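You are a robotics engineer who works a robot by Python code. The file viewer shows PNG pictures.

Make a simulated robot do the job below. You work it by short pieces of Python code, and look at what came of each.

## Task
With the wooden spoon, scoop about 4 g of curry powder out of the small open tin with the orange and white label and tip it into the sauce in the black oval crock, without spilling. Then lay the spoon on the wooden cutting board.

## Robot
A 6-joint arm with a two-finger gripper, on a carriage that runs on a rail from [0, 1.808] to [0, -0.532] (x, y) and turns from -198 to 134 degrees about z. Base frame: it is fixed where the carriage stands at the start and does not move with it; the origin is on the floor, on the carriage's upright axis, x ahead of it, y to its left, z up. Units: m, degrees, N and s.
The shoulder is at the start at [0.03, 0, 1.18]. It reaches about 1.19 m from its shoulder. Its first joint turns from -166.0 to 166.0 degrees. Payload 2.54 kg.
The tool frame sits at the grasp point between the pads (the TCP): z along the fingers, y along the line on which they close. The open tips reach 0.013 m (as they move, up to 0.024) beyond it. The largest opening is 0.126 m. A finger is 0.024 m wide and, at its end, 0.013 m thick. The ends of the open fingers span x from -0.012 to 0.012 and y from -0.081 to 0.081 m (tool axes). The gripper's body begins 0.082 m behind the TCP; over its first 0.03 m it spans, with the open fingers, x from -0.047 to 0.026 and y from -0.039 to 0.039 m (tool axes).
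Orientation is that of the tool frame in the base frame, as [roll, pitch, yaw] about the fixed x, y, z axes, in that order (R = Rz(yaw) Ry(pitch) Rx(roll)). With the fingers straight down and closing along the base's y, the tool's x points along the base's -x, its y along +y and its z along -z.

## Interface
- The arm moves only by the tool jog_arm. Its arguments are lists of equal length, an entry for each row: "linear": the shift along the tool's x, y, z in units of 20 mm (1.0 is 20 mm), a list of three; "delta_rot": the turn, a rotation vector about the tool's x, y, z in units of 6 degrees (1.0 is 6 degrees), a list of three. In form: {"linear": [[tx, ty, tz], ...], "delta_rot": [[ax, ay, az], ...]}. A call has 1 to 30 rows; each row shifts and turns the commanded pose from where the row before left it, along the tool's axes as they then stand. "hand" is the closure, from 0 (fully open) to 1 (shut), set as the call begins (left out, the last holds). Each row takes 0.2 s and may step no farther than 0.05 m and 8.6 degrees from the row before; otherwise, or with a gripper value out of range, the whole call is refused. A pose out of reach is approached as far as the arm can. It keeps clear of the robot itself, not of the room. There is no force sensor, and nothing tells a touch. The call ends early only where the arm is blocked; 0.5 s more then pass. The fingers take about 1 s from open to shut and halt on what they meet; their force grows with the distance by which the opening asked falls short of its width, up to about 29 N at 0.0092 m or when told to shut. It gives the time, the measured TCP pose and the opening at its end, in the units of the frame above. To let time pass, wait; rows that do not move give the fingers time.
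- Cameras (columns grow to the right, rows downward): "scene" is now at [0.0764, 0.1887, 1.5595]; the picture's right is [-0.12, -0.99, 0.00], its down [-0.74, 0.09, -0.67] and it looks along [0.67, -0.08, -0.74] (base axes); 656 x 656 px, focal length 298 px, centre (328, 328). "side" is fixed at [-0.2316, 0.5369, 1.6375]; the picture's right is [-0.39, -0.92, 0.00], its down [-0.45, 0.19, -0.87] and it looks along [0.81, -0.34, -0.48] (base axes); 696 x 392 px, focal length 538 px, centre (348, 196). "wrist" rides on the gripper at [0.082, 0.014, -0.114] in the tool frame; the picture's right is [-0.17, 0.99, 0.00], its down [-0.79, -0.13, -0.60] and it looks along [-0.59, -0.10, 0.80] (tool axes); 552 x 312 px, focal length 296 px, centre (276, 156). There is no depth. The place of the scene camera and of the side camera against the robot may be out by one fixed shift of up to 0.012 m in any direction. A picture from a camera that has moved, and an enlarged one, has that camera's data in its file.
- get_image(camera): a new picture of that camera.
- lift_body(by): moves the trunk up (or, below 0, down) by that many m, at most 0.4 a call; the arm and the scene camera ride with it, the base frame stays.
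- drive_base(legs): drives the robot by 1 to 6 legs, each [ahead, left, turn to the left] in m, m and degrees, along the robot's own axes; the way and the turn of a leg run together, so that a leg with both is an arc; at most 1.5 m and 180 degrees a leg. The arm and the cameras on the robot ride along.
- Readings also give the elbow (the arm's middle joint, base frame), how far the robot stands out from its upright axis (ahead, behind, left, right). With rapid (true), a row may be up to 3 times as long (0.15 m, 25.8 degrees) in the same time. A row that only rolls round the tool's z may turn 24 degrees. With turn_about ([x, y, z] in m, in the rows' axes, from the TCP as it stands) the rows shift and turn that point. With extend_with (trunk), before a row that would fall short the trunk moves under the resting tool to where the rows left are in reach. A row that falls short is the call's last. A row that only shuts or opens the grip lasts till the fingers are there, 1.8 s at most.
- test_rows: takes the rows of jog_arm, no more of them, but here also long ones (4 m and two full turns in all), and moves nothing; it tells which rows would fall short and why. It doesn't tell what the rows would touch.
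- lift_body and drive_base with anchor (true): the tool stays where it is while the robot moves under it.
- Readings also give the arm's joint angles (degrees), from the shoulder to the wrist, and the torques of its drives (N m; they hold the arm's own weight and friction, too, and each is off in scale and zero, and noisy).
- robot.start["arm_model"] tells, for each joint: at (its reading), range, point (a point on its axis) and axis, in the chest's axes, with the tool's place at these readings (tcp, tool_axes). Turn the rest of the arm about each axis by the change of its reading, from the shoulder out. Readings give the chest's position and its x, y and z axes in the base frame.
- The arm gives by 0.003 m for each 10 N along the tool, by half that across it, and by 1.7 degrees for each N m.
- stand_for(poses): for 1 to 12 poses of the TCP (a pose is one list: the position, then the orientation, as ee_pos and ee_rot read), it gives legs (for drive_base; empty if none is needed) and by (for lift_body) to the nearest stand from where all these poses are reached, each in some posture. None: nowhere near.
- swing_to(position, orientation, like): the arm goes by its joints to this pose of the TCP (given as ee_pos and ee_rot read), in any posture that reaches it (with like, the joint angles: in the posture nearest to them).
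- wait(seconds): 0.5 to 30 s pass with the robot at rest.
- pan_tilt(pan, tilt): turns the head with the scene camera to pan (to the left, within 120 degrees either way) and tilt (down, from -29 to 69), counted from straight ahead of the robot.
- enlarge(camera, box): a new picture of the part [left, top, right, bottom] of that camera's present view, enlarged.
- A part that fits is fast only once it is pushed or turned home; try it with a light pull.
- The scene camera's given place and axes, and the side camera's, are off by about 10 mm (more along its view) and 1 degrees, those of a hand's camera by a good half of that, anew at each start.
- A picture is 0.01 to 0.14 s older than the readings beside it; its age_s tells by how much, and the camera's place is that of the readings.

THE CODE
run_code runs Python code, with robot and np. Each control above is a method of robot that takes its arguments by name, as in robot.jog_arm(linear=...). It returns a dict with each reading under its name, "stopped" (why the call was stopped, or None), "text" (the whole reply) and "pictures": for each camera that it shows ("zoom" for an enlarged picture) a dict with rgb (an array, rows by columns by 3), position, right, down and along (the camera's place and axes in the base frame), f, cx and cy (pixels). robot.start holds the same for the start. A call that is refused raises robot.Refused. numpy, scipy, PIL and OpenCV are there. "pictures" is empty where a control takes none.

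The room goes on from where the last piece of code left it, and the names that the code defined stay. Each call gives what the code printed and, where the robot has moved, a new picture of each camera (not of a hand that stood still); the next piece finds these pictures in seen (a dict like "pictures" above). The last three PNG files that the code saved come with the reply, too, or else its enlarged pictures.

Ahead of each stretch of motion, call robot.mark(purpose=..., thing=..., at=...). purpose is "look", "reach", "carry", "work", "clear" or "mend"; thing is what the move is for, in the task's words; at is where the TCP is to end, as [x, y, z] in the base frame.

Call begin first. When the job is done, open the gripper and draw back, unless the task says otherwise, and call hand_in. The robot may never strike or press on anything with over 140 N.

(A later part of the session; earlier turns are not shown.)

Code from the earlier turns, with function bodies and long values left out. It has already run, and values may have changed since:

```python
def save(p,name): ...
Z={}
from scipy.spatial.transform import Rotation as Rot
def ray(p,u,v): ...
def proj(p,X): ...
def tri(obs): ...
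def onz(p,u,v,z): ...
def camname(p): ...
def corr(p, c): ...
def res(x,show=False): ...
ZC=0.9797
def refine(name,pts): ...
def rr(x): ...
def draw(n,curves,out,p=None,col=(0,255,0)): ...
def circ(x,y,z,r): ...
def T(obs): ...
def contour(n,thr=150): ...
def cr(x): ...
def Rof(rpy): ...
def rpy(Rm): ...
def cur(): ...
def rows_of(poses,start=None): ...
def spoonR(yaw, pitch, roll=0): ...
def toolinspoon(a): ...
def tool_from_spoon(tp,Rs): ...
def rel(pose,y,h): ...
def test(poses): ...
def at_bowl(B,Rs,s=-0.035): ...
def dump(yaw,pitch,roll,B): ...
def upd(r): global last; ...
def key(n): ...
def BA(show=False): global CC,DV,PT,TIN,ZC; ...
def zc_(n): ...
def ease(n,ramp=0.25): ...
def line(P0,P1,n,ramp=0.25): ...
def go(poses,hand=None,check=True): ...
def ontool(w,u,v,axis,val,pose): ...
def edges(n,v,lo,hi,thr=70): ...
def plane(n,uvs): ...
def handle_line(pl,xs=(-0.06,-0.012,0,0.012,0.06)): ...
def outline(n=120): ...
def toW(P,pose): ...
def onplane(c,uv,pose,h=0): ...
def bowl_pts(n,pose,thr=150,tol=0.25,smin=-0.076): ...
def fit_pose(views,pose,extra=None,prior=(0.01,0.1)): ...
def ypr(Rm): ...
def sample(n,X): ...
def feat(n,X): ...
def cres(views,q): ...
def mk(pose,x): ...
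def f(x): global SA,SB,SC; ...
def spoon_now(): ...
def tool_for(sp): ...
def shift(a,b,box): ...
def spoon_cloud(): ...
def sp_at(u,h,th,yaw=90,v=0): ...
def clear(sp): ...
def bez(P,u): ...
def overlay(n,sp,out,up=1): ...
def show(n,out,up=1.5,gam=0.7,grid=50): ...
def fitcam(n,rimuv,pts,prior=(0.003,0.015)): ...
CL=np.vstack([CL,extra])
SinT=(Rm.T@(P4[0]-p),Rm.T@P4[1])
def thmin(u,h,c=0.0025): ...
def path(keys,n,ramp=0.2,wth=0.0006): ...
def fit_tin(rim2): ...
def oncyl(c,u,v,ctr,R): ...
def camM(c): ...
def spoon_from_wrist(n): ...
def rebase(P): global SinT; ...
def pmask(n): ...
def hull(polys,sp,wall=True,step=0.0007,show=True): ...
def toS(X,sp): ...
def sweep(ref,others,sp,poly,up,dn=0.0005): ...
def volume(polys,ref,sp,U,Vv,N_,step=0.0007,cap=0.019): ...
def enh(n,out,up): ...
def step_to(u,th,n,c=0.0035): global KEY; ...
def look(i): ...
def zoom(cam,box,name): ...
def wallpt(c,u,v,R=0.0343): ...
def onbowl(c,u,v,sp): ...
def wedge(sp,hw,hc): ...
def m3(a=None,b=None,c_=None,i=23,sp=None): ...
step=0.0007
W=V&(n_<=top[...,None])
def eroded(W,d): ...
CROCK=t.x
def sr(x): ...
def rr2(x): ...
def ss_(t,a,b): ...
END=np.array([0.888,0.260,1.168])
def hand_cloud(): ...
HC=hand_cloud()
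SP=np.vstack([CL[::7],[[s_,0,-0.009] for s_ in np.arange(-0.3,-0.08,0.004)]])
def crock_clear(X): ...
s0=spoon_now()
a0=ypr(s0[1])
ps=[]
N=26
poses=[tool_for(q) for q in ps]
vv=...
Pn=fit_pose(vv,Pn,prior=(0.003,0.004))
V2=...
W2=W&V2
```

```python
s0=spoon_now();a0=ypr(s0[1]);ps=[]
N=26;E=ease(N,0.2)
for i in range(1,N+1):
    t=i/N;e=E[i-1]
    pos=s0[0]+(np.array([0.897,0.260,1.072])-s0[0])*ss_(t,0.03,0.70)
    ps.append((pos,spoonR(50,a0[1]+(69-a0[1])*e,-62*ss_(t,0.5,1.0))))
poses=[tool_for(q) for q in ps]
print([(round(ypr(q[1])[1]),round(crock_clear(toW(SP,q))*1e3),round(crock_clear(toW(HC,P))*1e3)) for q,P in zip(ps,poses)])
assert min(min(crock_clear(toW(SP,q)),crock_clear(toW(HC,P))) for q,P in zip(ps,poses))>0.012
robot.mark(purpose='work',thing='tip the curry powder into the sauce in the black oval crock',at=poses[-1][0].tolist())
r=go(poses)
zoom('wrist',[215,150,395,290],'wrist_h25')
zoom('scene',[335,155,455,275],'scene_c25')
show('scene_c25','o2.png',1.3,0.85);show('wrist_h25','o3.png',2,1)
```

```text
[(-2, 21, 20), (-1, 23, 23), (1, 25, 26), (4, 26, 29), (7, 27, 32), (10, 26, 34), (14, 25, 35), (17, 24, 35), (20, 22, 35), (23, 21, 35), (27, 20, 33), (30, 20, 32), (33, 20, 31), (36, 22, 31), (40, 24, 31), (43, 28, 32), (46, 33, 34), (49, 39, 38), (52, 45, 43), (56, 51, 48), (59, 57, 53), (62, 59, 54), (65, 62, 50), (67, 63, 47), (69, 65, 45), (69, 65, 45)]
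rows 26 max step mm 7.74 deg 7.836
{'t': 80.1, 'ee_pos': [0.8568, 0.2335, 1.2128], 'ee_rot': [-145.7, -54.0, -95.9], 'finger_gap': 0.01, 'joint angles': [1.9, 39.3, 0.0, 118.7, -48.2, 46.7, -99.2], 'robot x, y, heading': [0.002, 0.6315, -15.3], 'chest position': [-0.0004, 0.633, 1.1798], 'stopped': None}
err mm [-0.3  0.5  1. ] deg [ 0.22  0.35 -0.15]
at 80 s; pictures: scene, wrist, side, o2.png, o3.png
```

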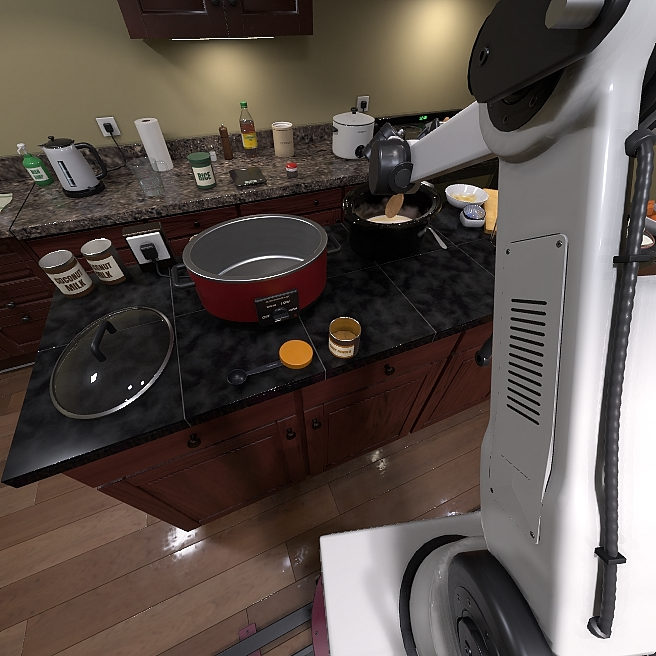

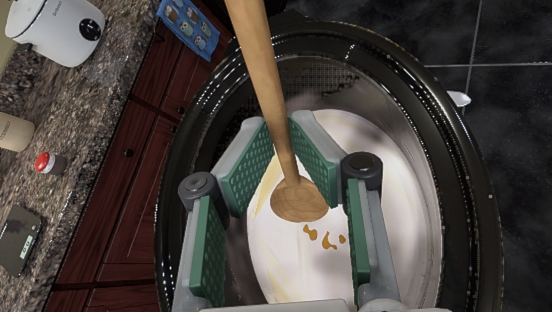

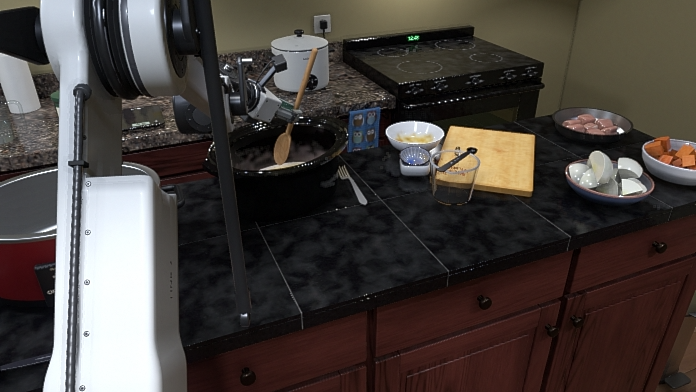

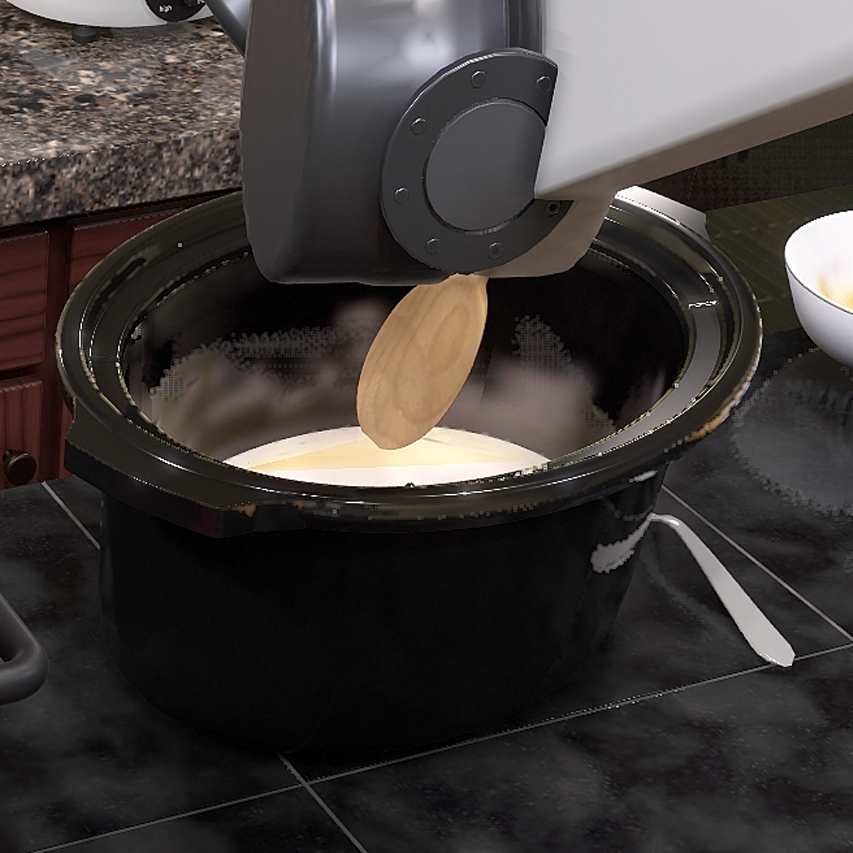

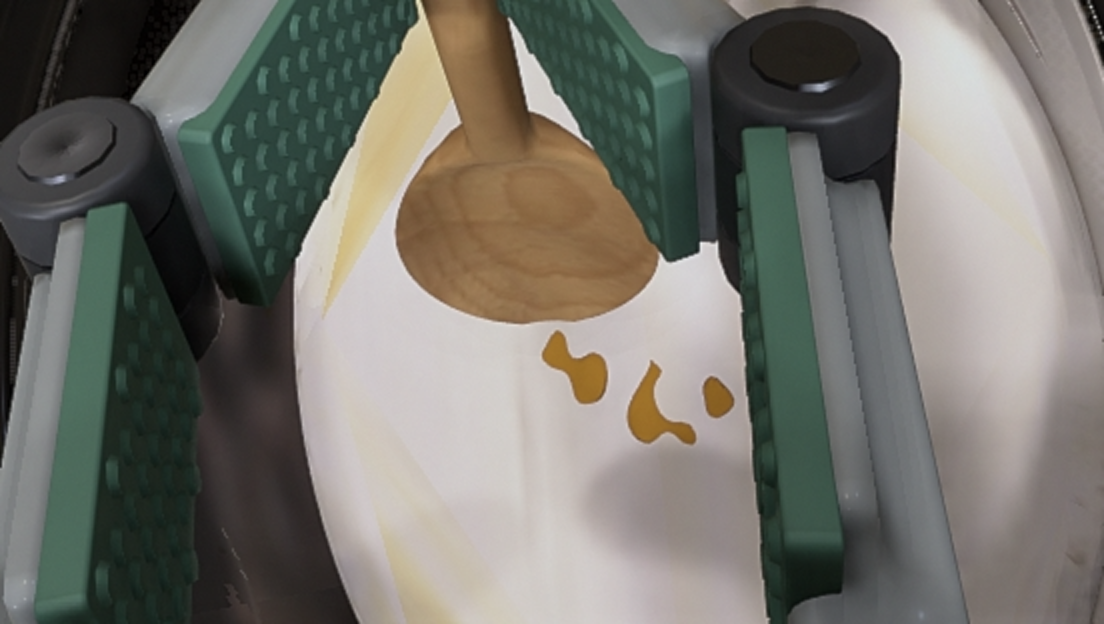

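```python
zoom('scene',[290,255,440,405],'scene_chk');show('scene_chk','o1.png',1.5,0.7)
c0=cur();Rt=spoonR(-20,0)@SinT[1].T
goal=(np.array([0.853,0.225,1.195]),Rt)
print('turn',np.degrees(Rot.from_matrix(c0[1].T@Rt).magnitude()))
N=22;poses=line(c0,goal,N,0.2);E=ease(N,0.2)
for (q,Q),e in zip(poses,E): q[2]+=0.055*np.sin(np.pi*e**0.7)
sps=[(q+Q@SinT[0],Q@SinT[1]) for q,Q in poses]
print([(round(q[0][2],3),round(crock_clear(toW(SP,q))*1e3),round(crock_clear(toW(HC,P))*1e3)) for q,P in zip(sps,poses)])
assert min(min(crock_clear(toW(SP,q)),crock_clear(toW(HC,P))) for q,P in zip(sps,poses))>0.025
robot.mark(purpose='carry',thing='wooden spoon to the wooden cutting board',at=goal[0].tolist())
r=go(poses)
zoom('wrist',[230,150,370,250],'wrist_26');show('wrist_26','o2.png',1.6,1)
```

```text
turn 131.32805640330895
[(np.float64(1.08), 66, 53), (np.float64(1.092), 69, 64), (np.float64(1.106), 76, 77), (np.float64(1.12), 73, 90), (np.float64(1.132), 67, 101), (np.float64(1.143), 62, 111), (np.float64(1.153), 59, 113), (np.float64(1.161), 58, 115), (np.float64(1.169), 58, 114), (np.float64(1.175), 58, 110), (np.float64(1.18), 59, 106), (np.float64(1.184), 60, 102), (np.float64(1.187), 61, 97), (np.float64(1.189), 61, 92), (np.float64(1.19), 62, 87), (np.float64(1.191), 61, 83), (np.float64(1.19), 60, 79), (np.float64(1.188), 58, 72), (np.float64(1.186), 56, 64), (np.float64(1.183), 49, 58), (np.float64(1.181), 45, 54), (np.float64(1.18), 43, 53)]
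rows 22 max step mm 10.14 deg 6.9719999999999995
{'t': 84.9, 'ee_pos': [0.8539, 0.2267, 1.1947], 'ee_rot': [-176.7, 21.3, 160.5], 'finger_gap': 0.01, 'joint angles': [10.3, 46.4, 0.0, 100.3, -1.0, 68.4, -5.3], 'robot x, y, heading': [0.002, 0.6315, -15.3], 'chest position': [-0.0004, 0.6331, 1.1798], 'stopped': None}
err mm [ 0.9  1.7 -0.3] deg [-0.13  0.09 -0.05]
at 85 s; pictures: scene, wrist, side, o1.png, o2.png
```

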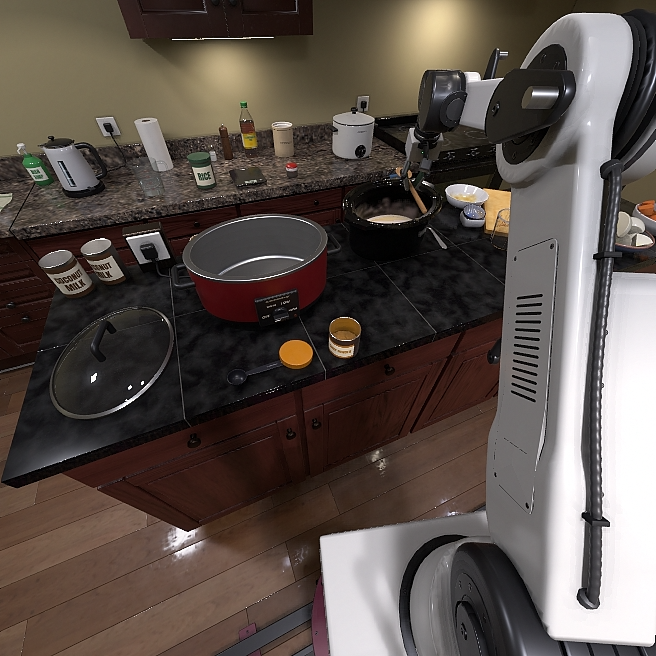

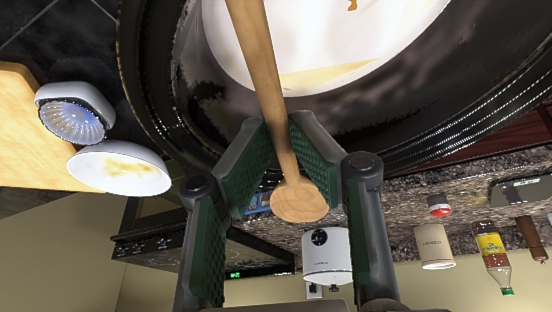

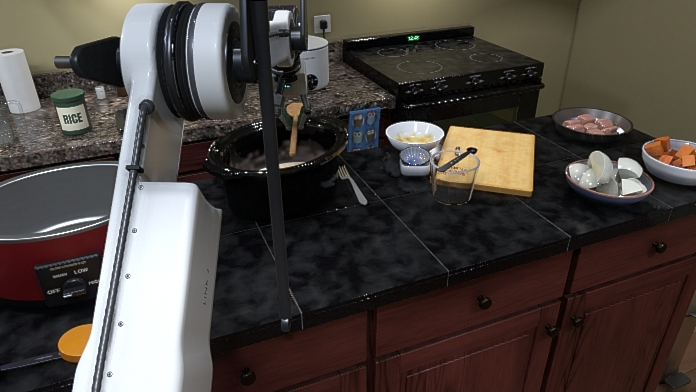

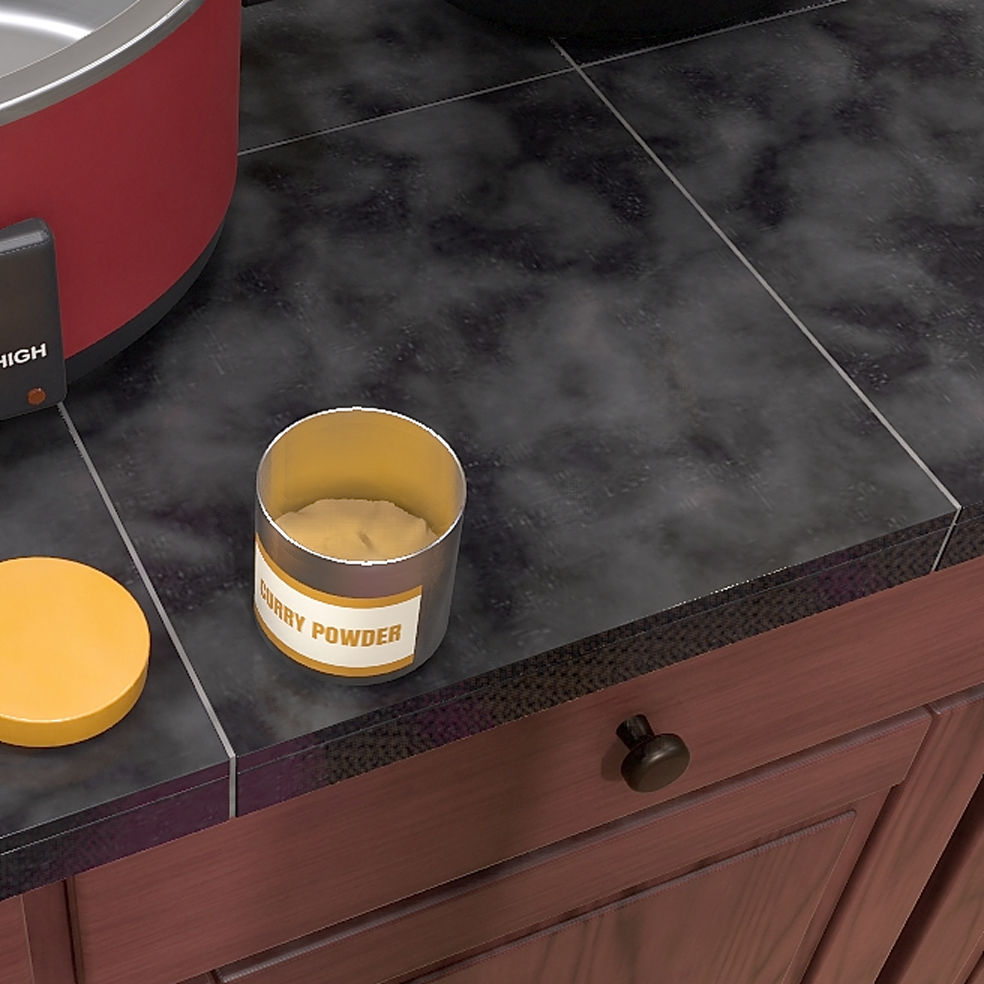

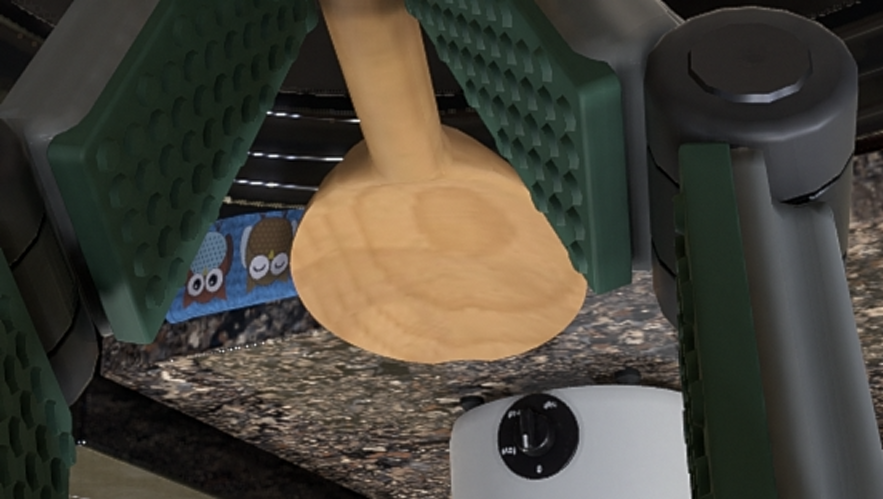

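```python
robot.mark(purpose='carry',thing='wooden spoon to the wooden cutting board',at=[0.854,-0.333,1.195])
r=upd(robot.drive_base(legs=[[0.1478,-0.540,0]]))
zoom('scene',[340,150,520,330],'scene_27');zoom('side',[390,80,590,220],'side_27');zoom('wrist',[0,0,552,312],'wrist_27')
show('scene_27','o1.png',1.4,1);show('side_27','o2.png',1.6,1);show('wrist_27','o3.png',2,1)
```

```text
{'t': 88.3, 'ee_pos': [0.8551, -0.3304, 1.1948], 'ee_rot': [-177.0, 21.3, 160.6], 'finger_gap': 0.01, 'joint angles': [10.3, 46.4, 0.0, 100.3, -1.0, 68.4, -5.3], 'robot x, y, heading': [0.0029, 0.0707, -15.2], 'chest position': [0.0002, 0.0747, 1.1805], 'stopped': None}
at 88 s; pictures: scene, wrist, side, o1.png, o2.png, o3.png
```

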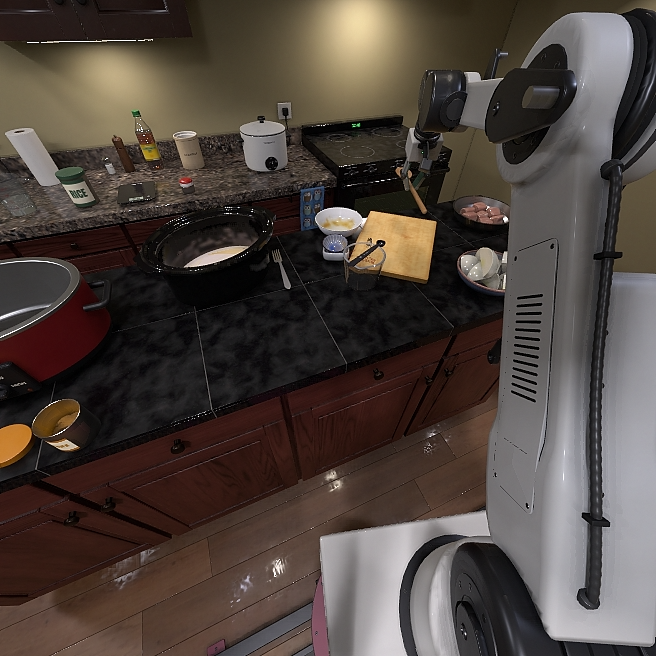

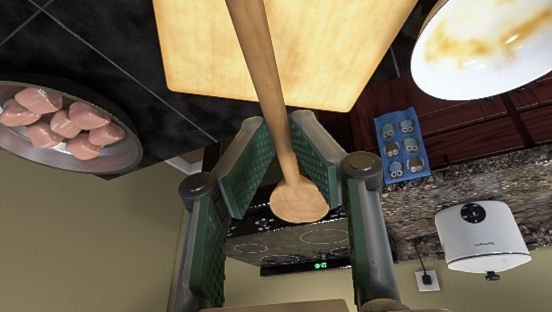

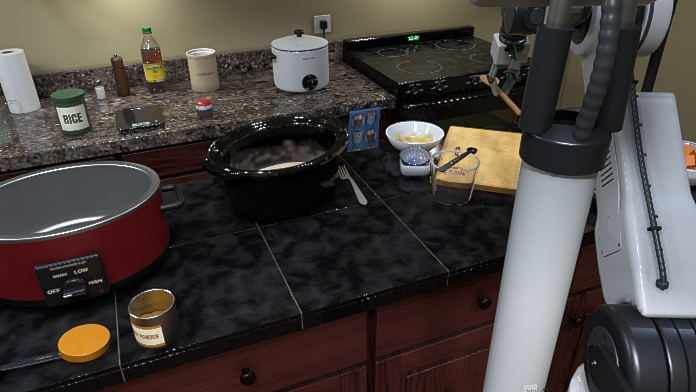

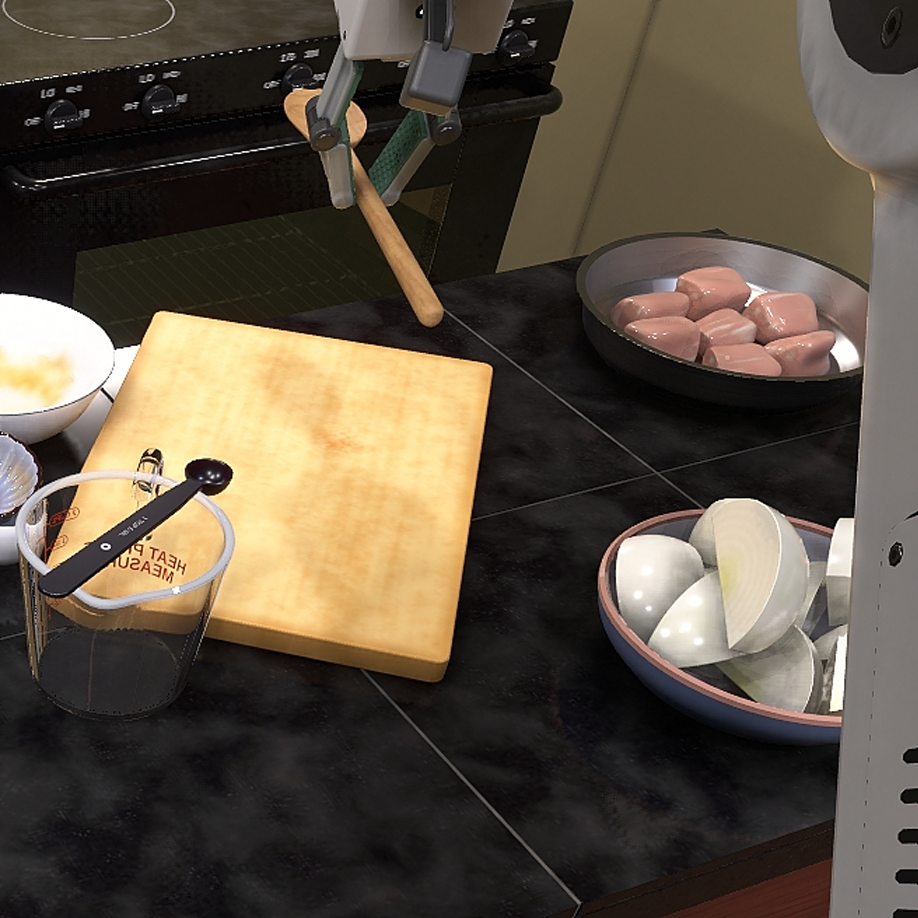

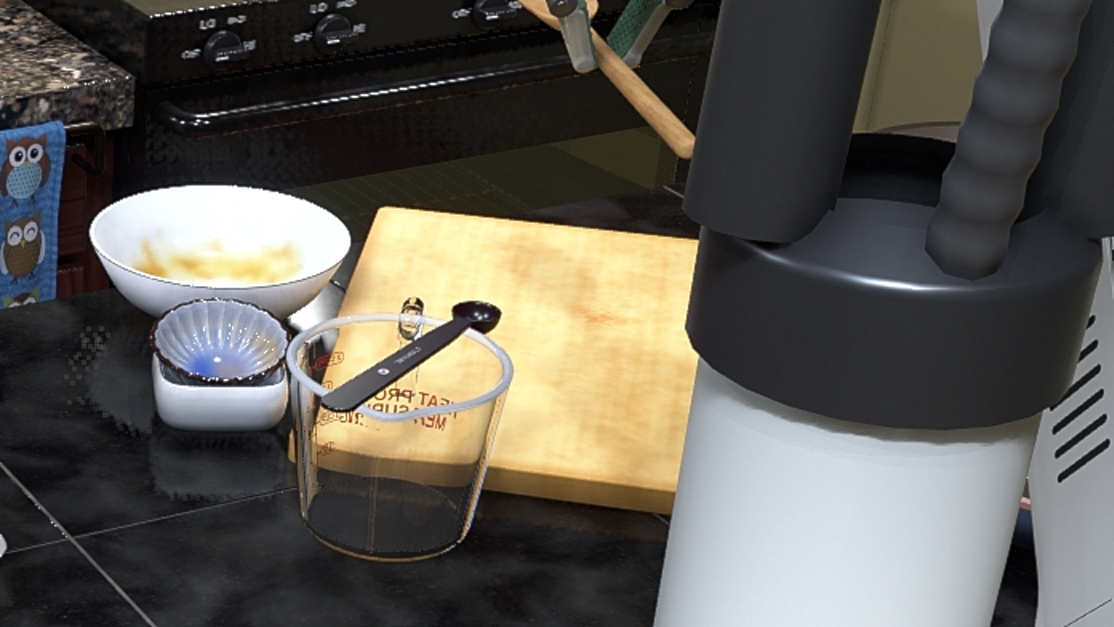

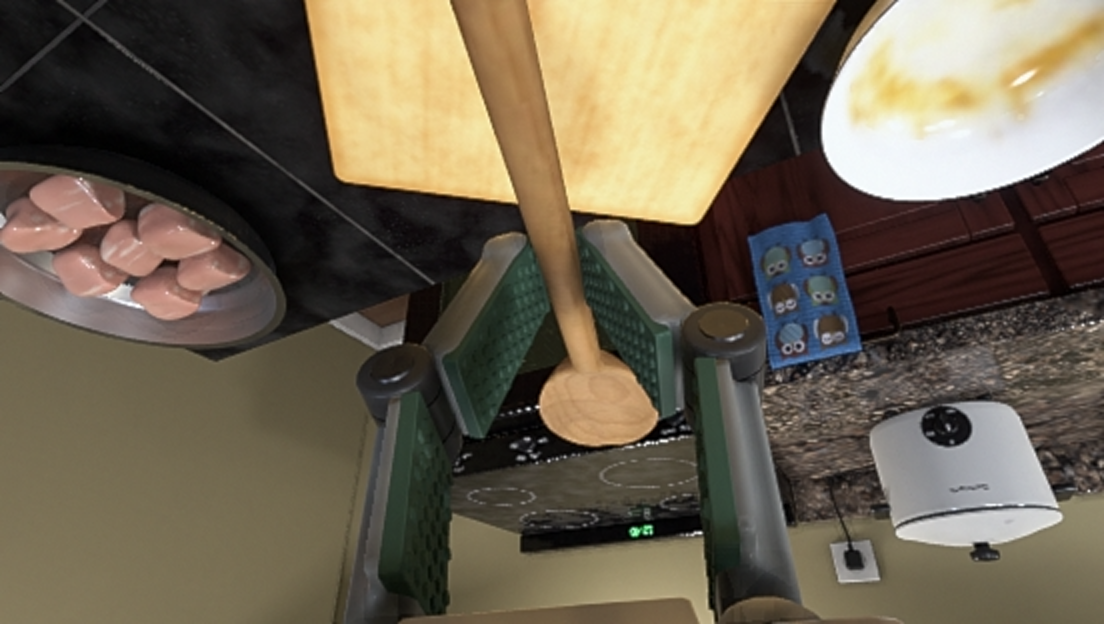

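```python
def t2(a,b): 
    X,e=T([('scene_27',a[0]/1.4,a[1]/1.4),('wrist_27',b[0]/2,b[1]/2)]);return X,np.round(e,4)
print('b1',t2((158,311),(699,225)));print('b2',t2((493,364),(335,180)));print('X4',t2((660,473),(82,15)));print('F4',t2((445,311),(434,284)))
c=zc_('scene_27');Xb=onz(c,441/1.4,682/1.4,ZC);print('b3 foot',Xb,'top by edge',[ (h,proj(c,Xb+[0,0,h])*1.4) for h in (0.016,0.018,0.02,0.022)])
for nm,uv in dict(b1=(158,311),b2=(493,364),b3=(446,662)).items(): print(nm,onz(c,uv[0]/1.4,uv[1]/1.4,1.002))
print('cup',T([('scene_27',208/1.4,471/1.4),('side_27',477/1.6,314/1.6)]))
sp=spoon_now();print(sp[0],ypr(sp[1]),toW([-0.3,0,0],sp))
```

```text
b1 (array([ 1.0794, -0.3393,  1.0021]), array([0.0015, 0.0015]))
b2 (array([ 0.9237, -0.5307,  0.9988]), array([0.0002, 0.0002]))
X4 (array([ 0.785 , -0.5716,  0.9803]), array([0.0014, 0.0014]))
F4 (array([ 1.1209, -0.6341,  0.9285]), array([0.0124, 0.0124]))
b3 foot [ 0.6537 -0.3027  0.9819] top by edge [(0.016, array([448.2306, 660.2839])), (0.018, array([449.1372, 657.531 ])), (0.02, array([450.047 , 654.7687])), (0.022, array([450.9598, 651.997 ]))]
b1 [ 1.0768 -0.3389  1.002 ]
b2 [ 0.9192 -0.5265  1.002 ]
b3 [ 0.649  -0.2966  1.002 ]
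cup (array([ 0.773 , -0.1999,  1.0752]), [np.float64(0.00014365193304473862), np.float64(0.0001436519330448222)])
[ 0.9934 -0.3805  1.1798] [-19.8419   0.0399   0.1227] [ 0.7112 -0.2787  1.18  ]
at 88 s; pictures: none, as the robot has not moved
```

```python
Rt=Rof([180,21.8,-20-180+0.0])
g=np.array([0.855,-0.335,1.0252])
poses=line(cur(),(g,Rt),14,0.4)
robot.mark(purpose='carry',thing='wooden spoon onto the wooden cutting board',at=g.tolist())
r=go(poses);print(r['joint torques'])
sp=spoon_now();print(sp[0],ypr(sp[1]))
zoom('scene',[360,195,450,285],'scene_28');zoom('side',[430,110,540,200],'side_28');zoom('wrist',[200,90,400,240],'wrist_28')
show('scene_28','o1.png',1.4,1.3);show('side_28','o2.png',1.8,1.3);show('wrist_28','o3.png',2,1.3)
```

```text
rows 14 max step mm 17.04 deg 0.28800000000000003
{'t': 91.7, 'ee_pos': [0.8552, -0.3356, 1.0259], 'ee_rot': [-180.0, 21.9, 159.8], 'finger_gap': 0.01, 'joint angles': [11.5, 54.9, 0.0, 117.9, 2.6, 68.2, -6.9], 'robot x, y, heading': [0.003, 0.0702, -15.2], 'chest position': [0.0002, 0.0744, 1.1805], 'stopped': None}
err mm [ 0.2 -0.6  0.7] deg [-0.03 -0.09 -0.2 ]
[1.08, -51.48, 1.58, -21.16, 0.17, -0.77, 0.26]
[ 0.9941 -0.3844  1.0125] [-19.5501  -0.5651   2.9109]
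at 92 s; pictures: scene, wrist, side, o1.png, o2.png, o3.png
```

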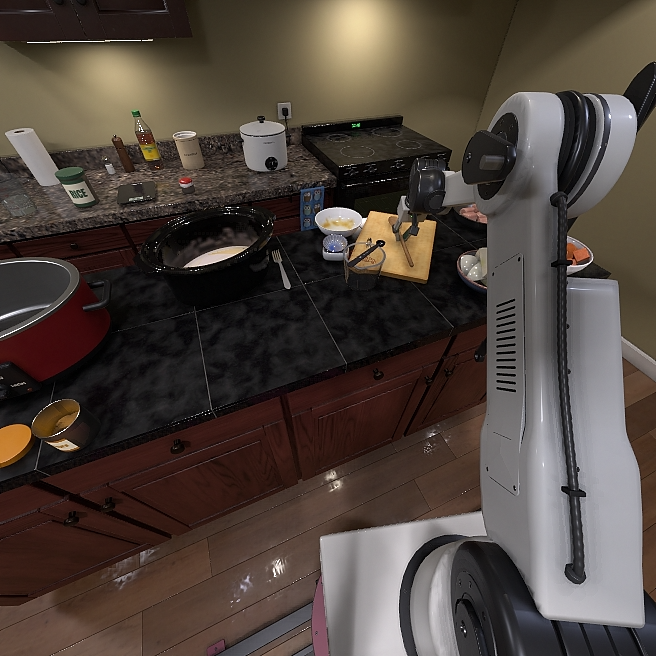

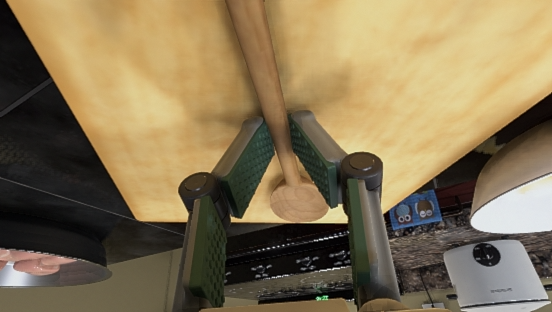

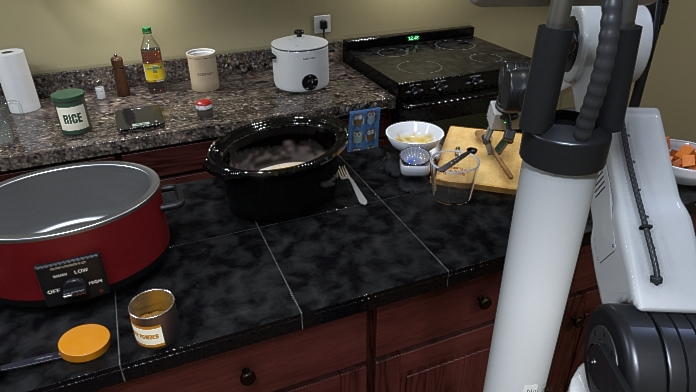

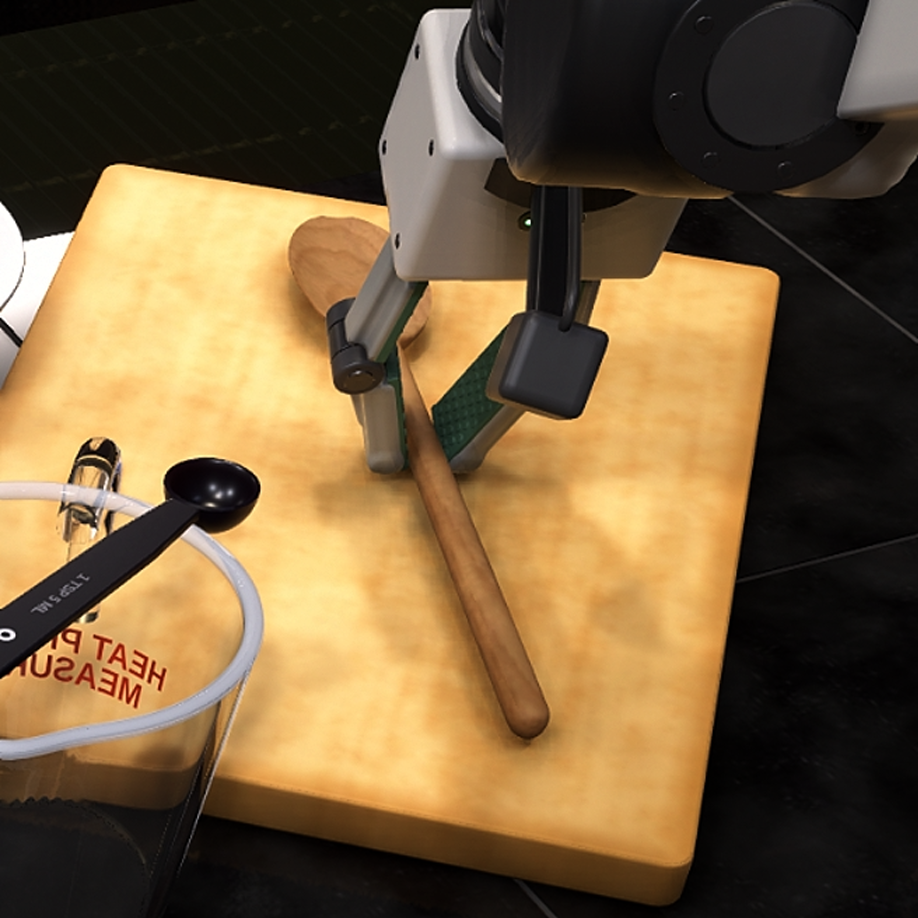

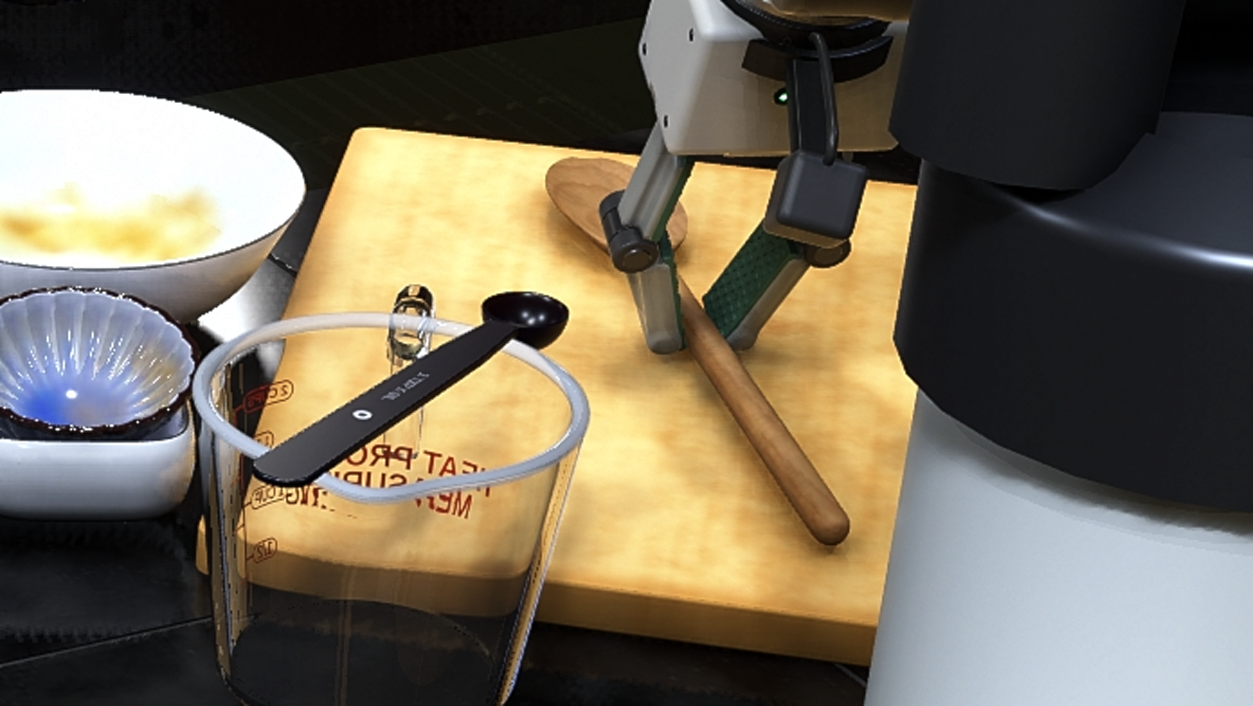

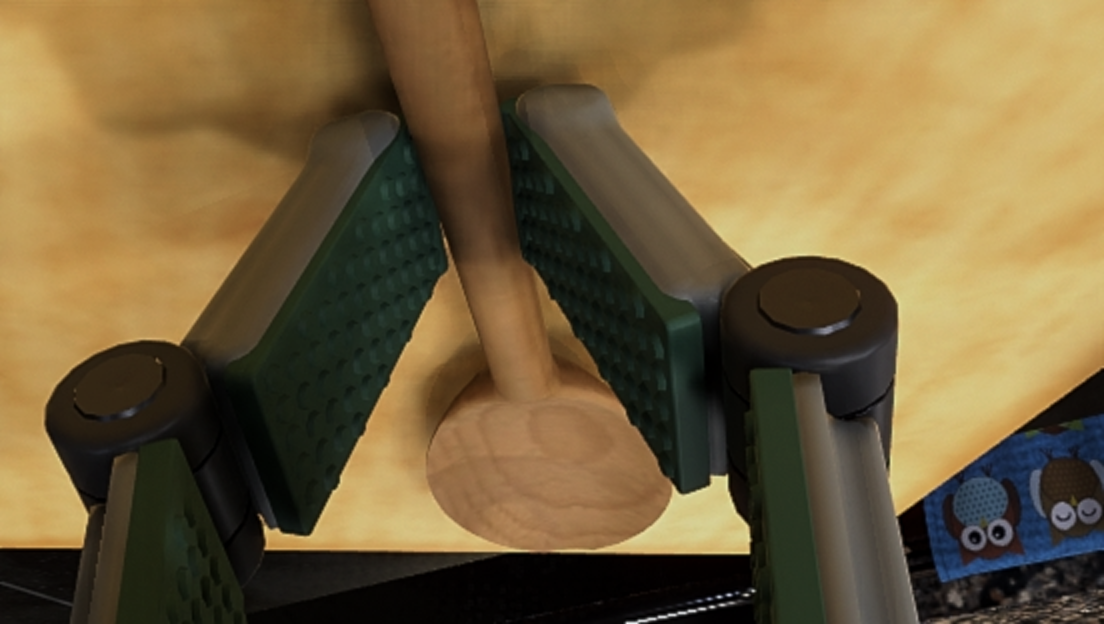

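```python
zoom('wrist',[110,195,200,245],'wrist_c28');show('wrist_c28','o1.png',1.5,1)
Z['wrist_28f']=seen['wrist']
print(T([('wrist_28f',135.5,221),('wrist_27',335/2,180/2)]),T([('wrist_28f',135.5,221),('scene_28',780/1.4,270/1.4)]))
print('handle end',T([('scene_28',527/1.4,717/1.4),('side_28',831/1.8,526/1.8)]),toW([-0.294,0,-0.003],spoon_now()))
```

```text
(array([ 0.9233, -0.5319,  0.9981]), [np.float64(0.0011277247196742302), np.float64(0.0011277247196743998)]) (array([ 0.9178, -0.5251,  1.0017]), [np.float64(0.00082603132889935), np.float64(0.0008260313288995305)])
handle end (array([ 0.7211, -0.2886,  1.0062]), [np.float64(0.00011447106061535384), np.float64(0.0001144710606152658)]) [ 0.7172 -0.2858  1.0066]
at 92 s; pictures: o1.png
```

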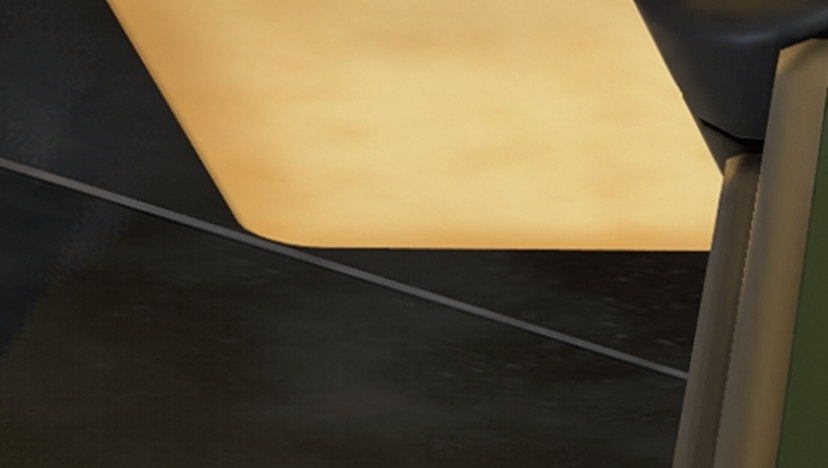

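```python
p,Rm=cur();g=p+[0,0,-0.002]
robot.mark(purpose='carry',thing='wooden spoon onto the wooden cutting board',at=g.tolist())
r=go([(g,Rm)]);print(r['joint torques'])
robot.mark(purpose='clear',thing='wooden spoon',at=(p+[0,0,0.04]).tolist())
r=upd(robot.jog_arm(linear=[[0,0,0]],delta_rot=[[0,0,0]],hand=0.80));print(r['joint torques'])
assert r['finger_gap']>0.018
p,Rm=cur()
r=go(line(cur(),(p+[0,0,0.04],Rm),4,0.4))
p,Rm=cur();g=p+[-0.05,0.0,0.15]
robot.mark(purpose='clear',thing='wooden spoon',at=g.tolist())
r=go(line(cur(),(g,Rm),8,0.4),hand=0.0)
zoom('scene',[340,180,460,300],'scene_29');zoom('side',[385,100,560,215],'side_29');zoom('scene',[0,190,330,520],'scene_29b')
show('scene_29','o1.png',1.4,1.2);show('side_29','o2.png',1.6,1.2);show('scene_29b','o3.png',1.5,0.8)
```

```text
rows 1 max step mm 2.0 deg 0.0
{'t': 92.6, 'ee_pos': [0.8535, -0.3365, 1.0237], 'ee_rot': [-180.0, 21.9, 159.8], 'finger_gap': 0.01, 'joint angles': [11.4, 55.0, 0.0, 118.0, 2.5, 68.2, -6.8], 'robot x, y, heading': [0.003, 0.0702, -15.2], 'chest position': [0.0002, 0.0745, 1.1805], 'stopped': None}
err mm [-1.7 -0.9 -0.2] deg [0. 0. 0.]
[1.08, -51.93, 1.55, -21.08, 0.09, -0.79, 0.27]
{'t': 93.1, 'ee_pos': [0.8536, -0.3365, 1.0237], 'ee_rot': [-180.0, 21.9, 159.8], 'finger_gap': 0.0238, 'joint angles': [11.4, 55.0, 0.0, 118.0, 2.5, 68.2, -6.8], 'robot x, y, heading': [0.003, 0.0702, -15.2], 'chest position': [0.0002, 0.0744, 1.1805], 'stopped': None}
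[1.25, -52.29, 1.53, -20.94, 0.14, -0.73, 0.23]
rows 4 max step mm 13.580000000000002 deg 0.0
{'t': 94.4, 'ee_pos': [0.8549, -0.3351, 1.0631], 'ee_rot': [-180.0, 21.9, 159.8], 'finger_gap': 0.0238, 'joint angles': [11.4, 52.5, 0.0, 114.3, 2.5, 68.3, -6.8], 'robot x, y, heading': [0.003, 0.0702, -15.2], 'chest position': [0.0001, 0.0745, 1.1805], 'stopped': None}
err mm [ 1.3  1.4 -0.6] deg [0. 0. 0.]
rows 8 max step mm 27.68 deg 0.0
{'t': 96.6, 'ee_pos': [0.8054, -0.3346, 1.213], 'ee_rot': [-180.0, 21.9, 159.8], 'finger_gap': 0.1241, 'joint angles': [13.0, 39.5, 0.0, 102.9, 3.2, 68.3, -8.6], 'robot x, y, heading': [0.0029, 0.0702, -15.2], 'chest position': [0.0001, 0.0745, 1.1805], 'stopped': None}
err mm [ 0.5  0.5 -0.1] deg [0. 0. 0.]
at 97 s; pictures: scene, wrist, side, o1.png, o2.png, o3.png
```

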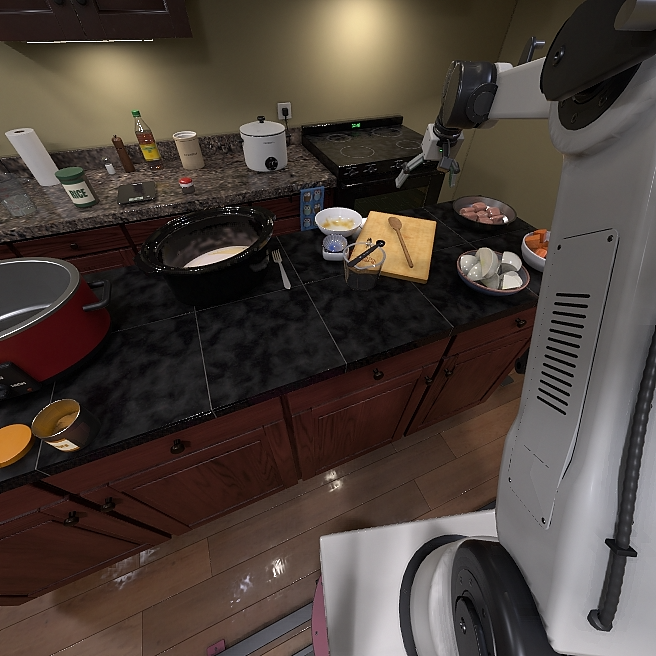

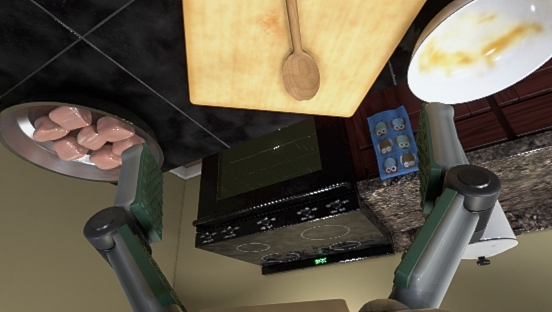

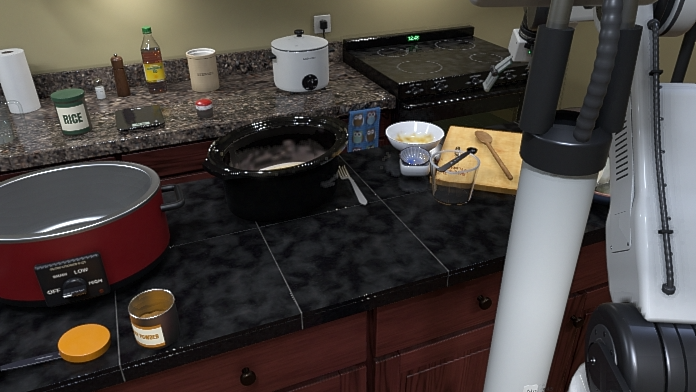

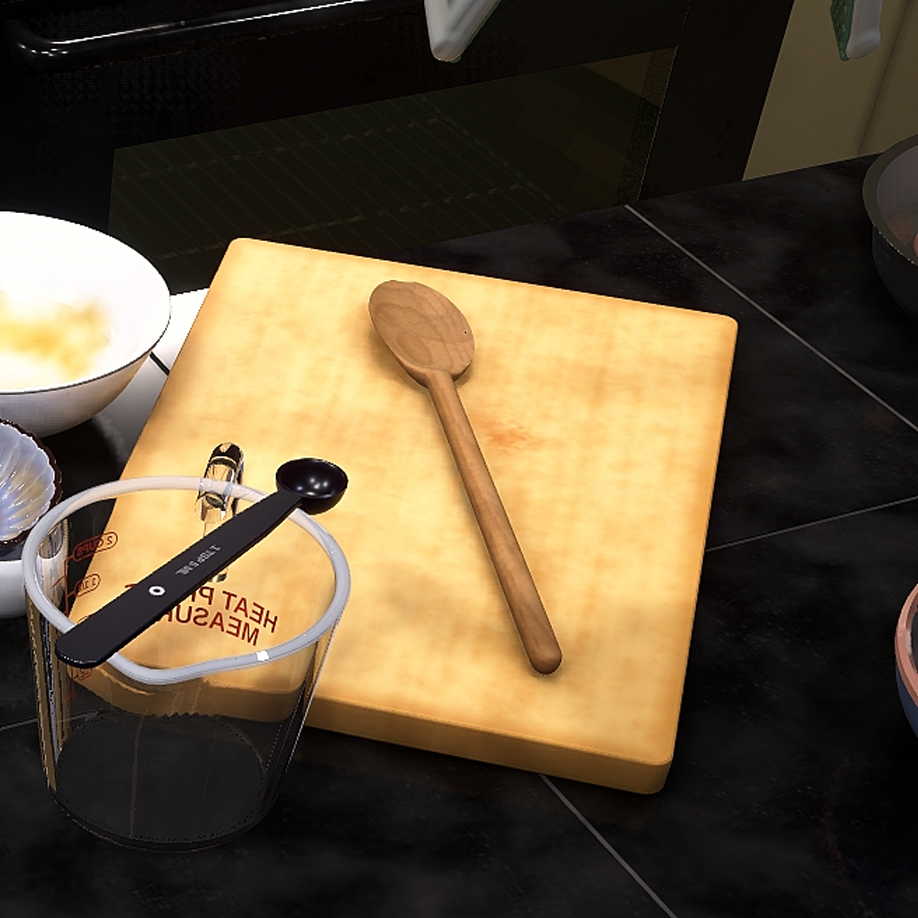

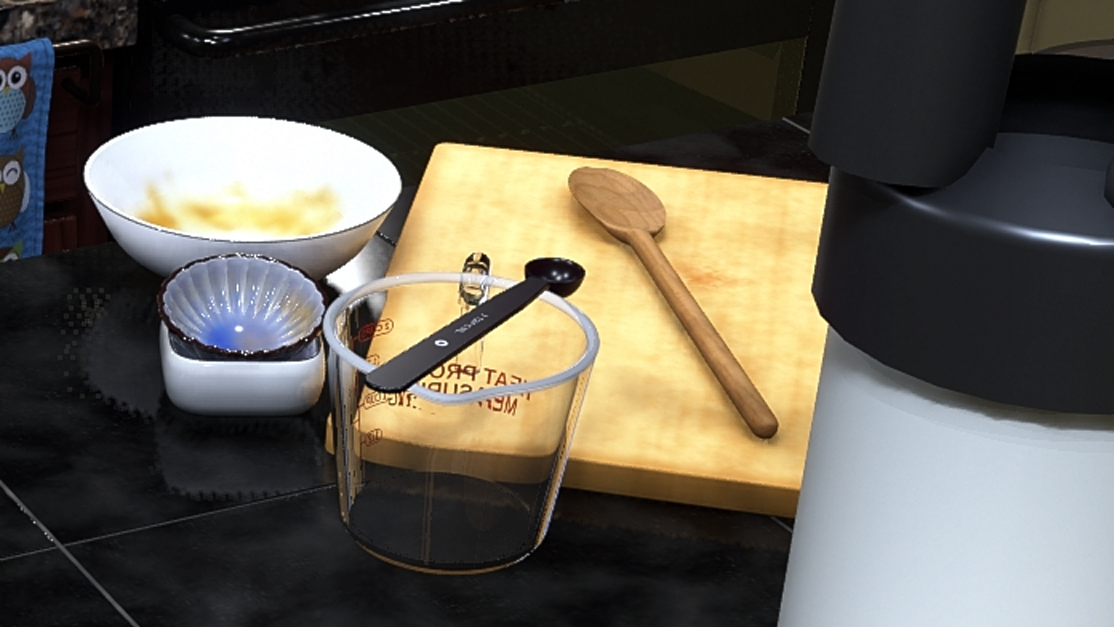

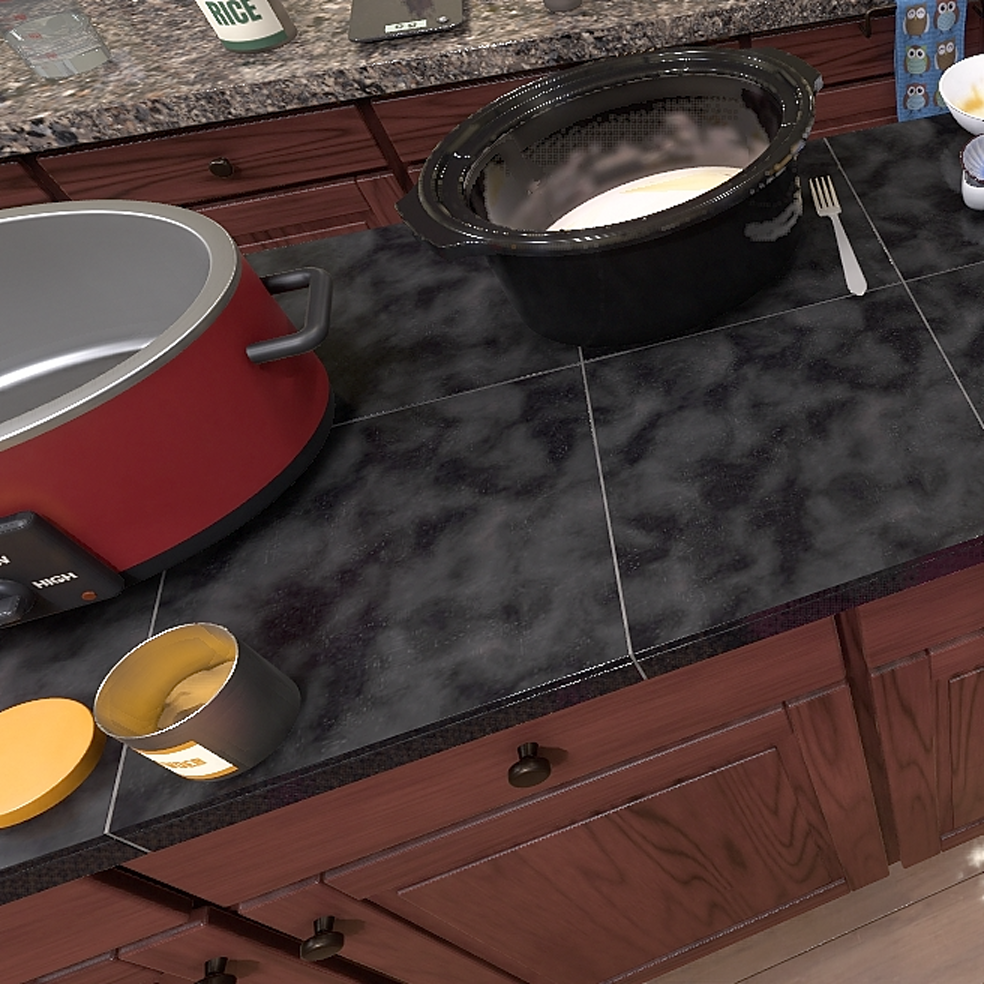

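Request:
hand_in()

```text
Handed in.
```

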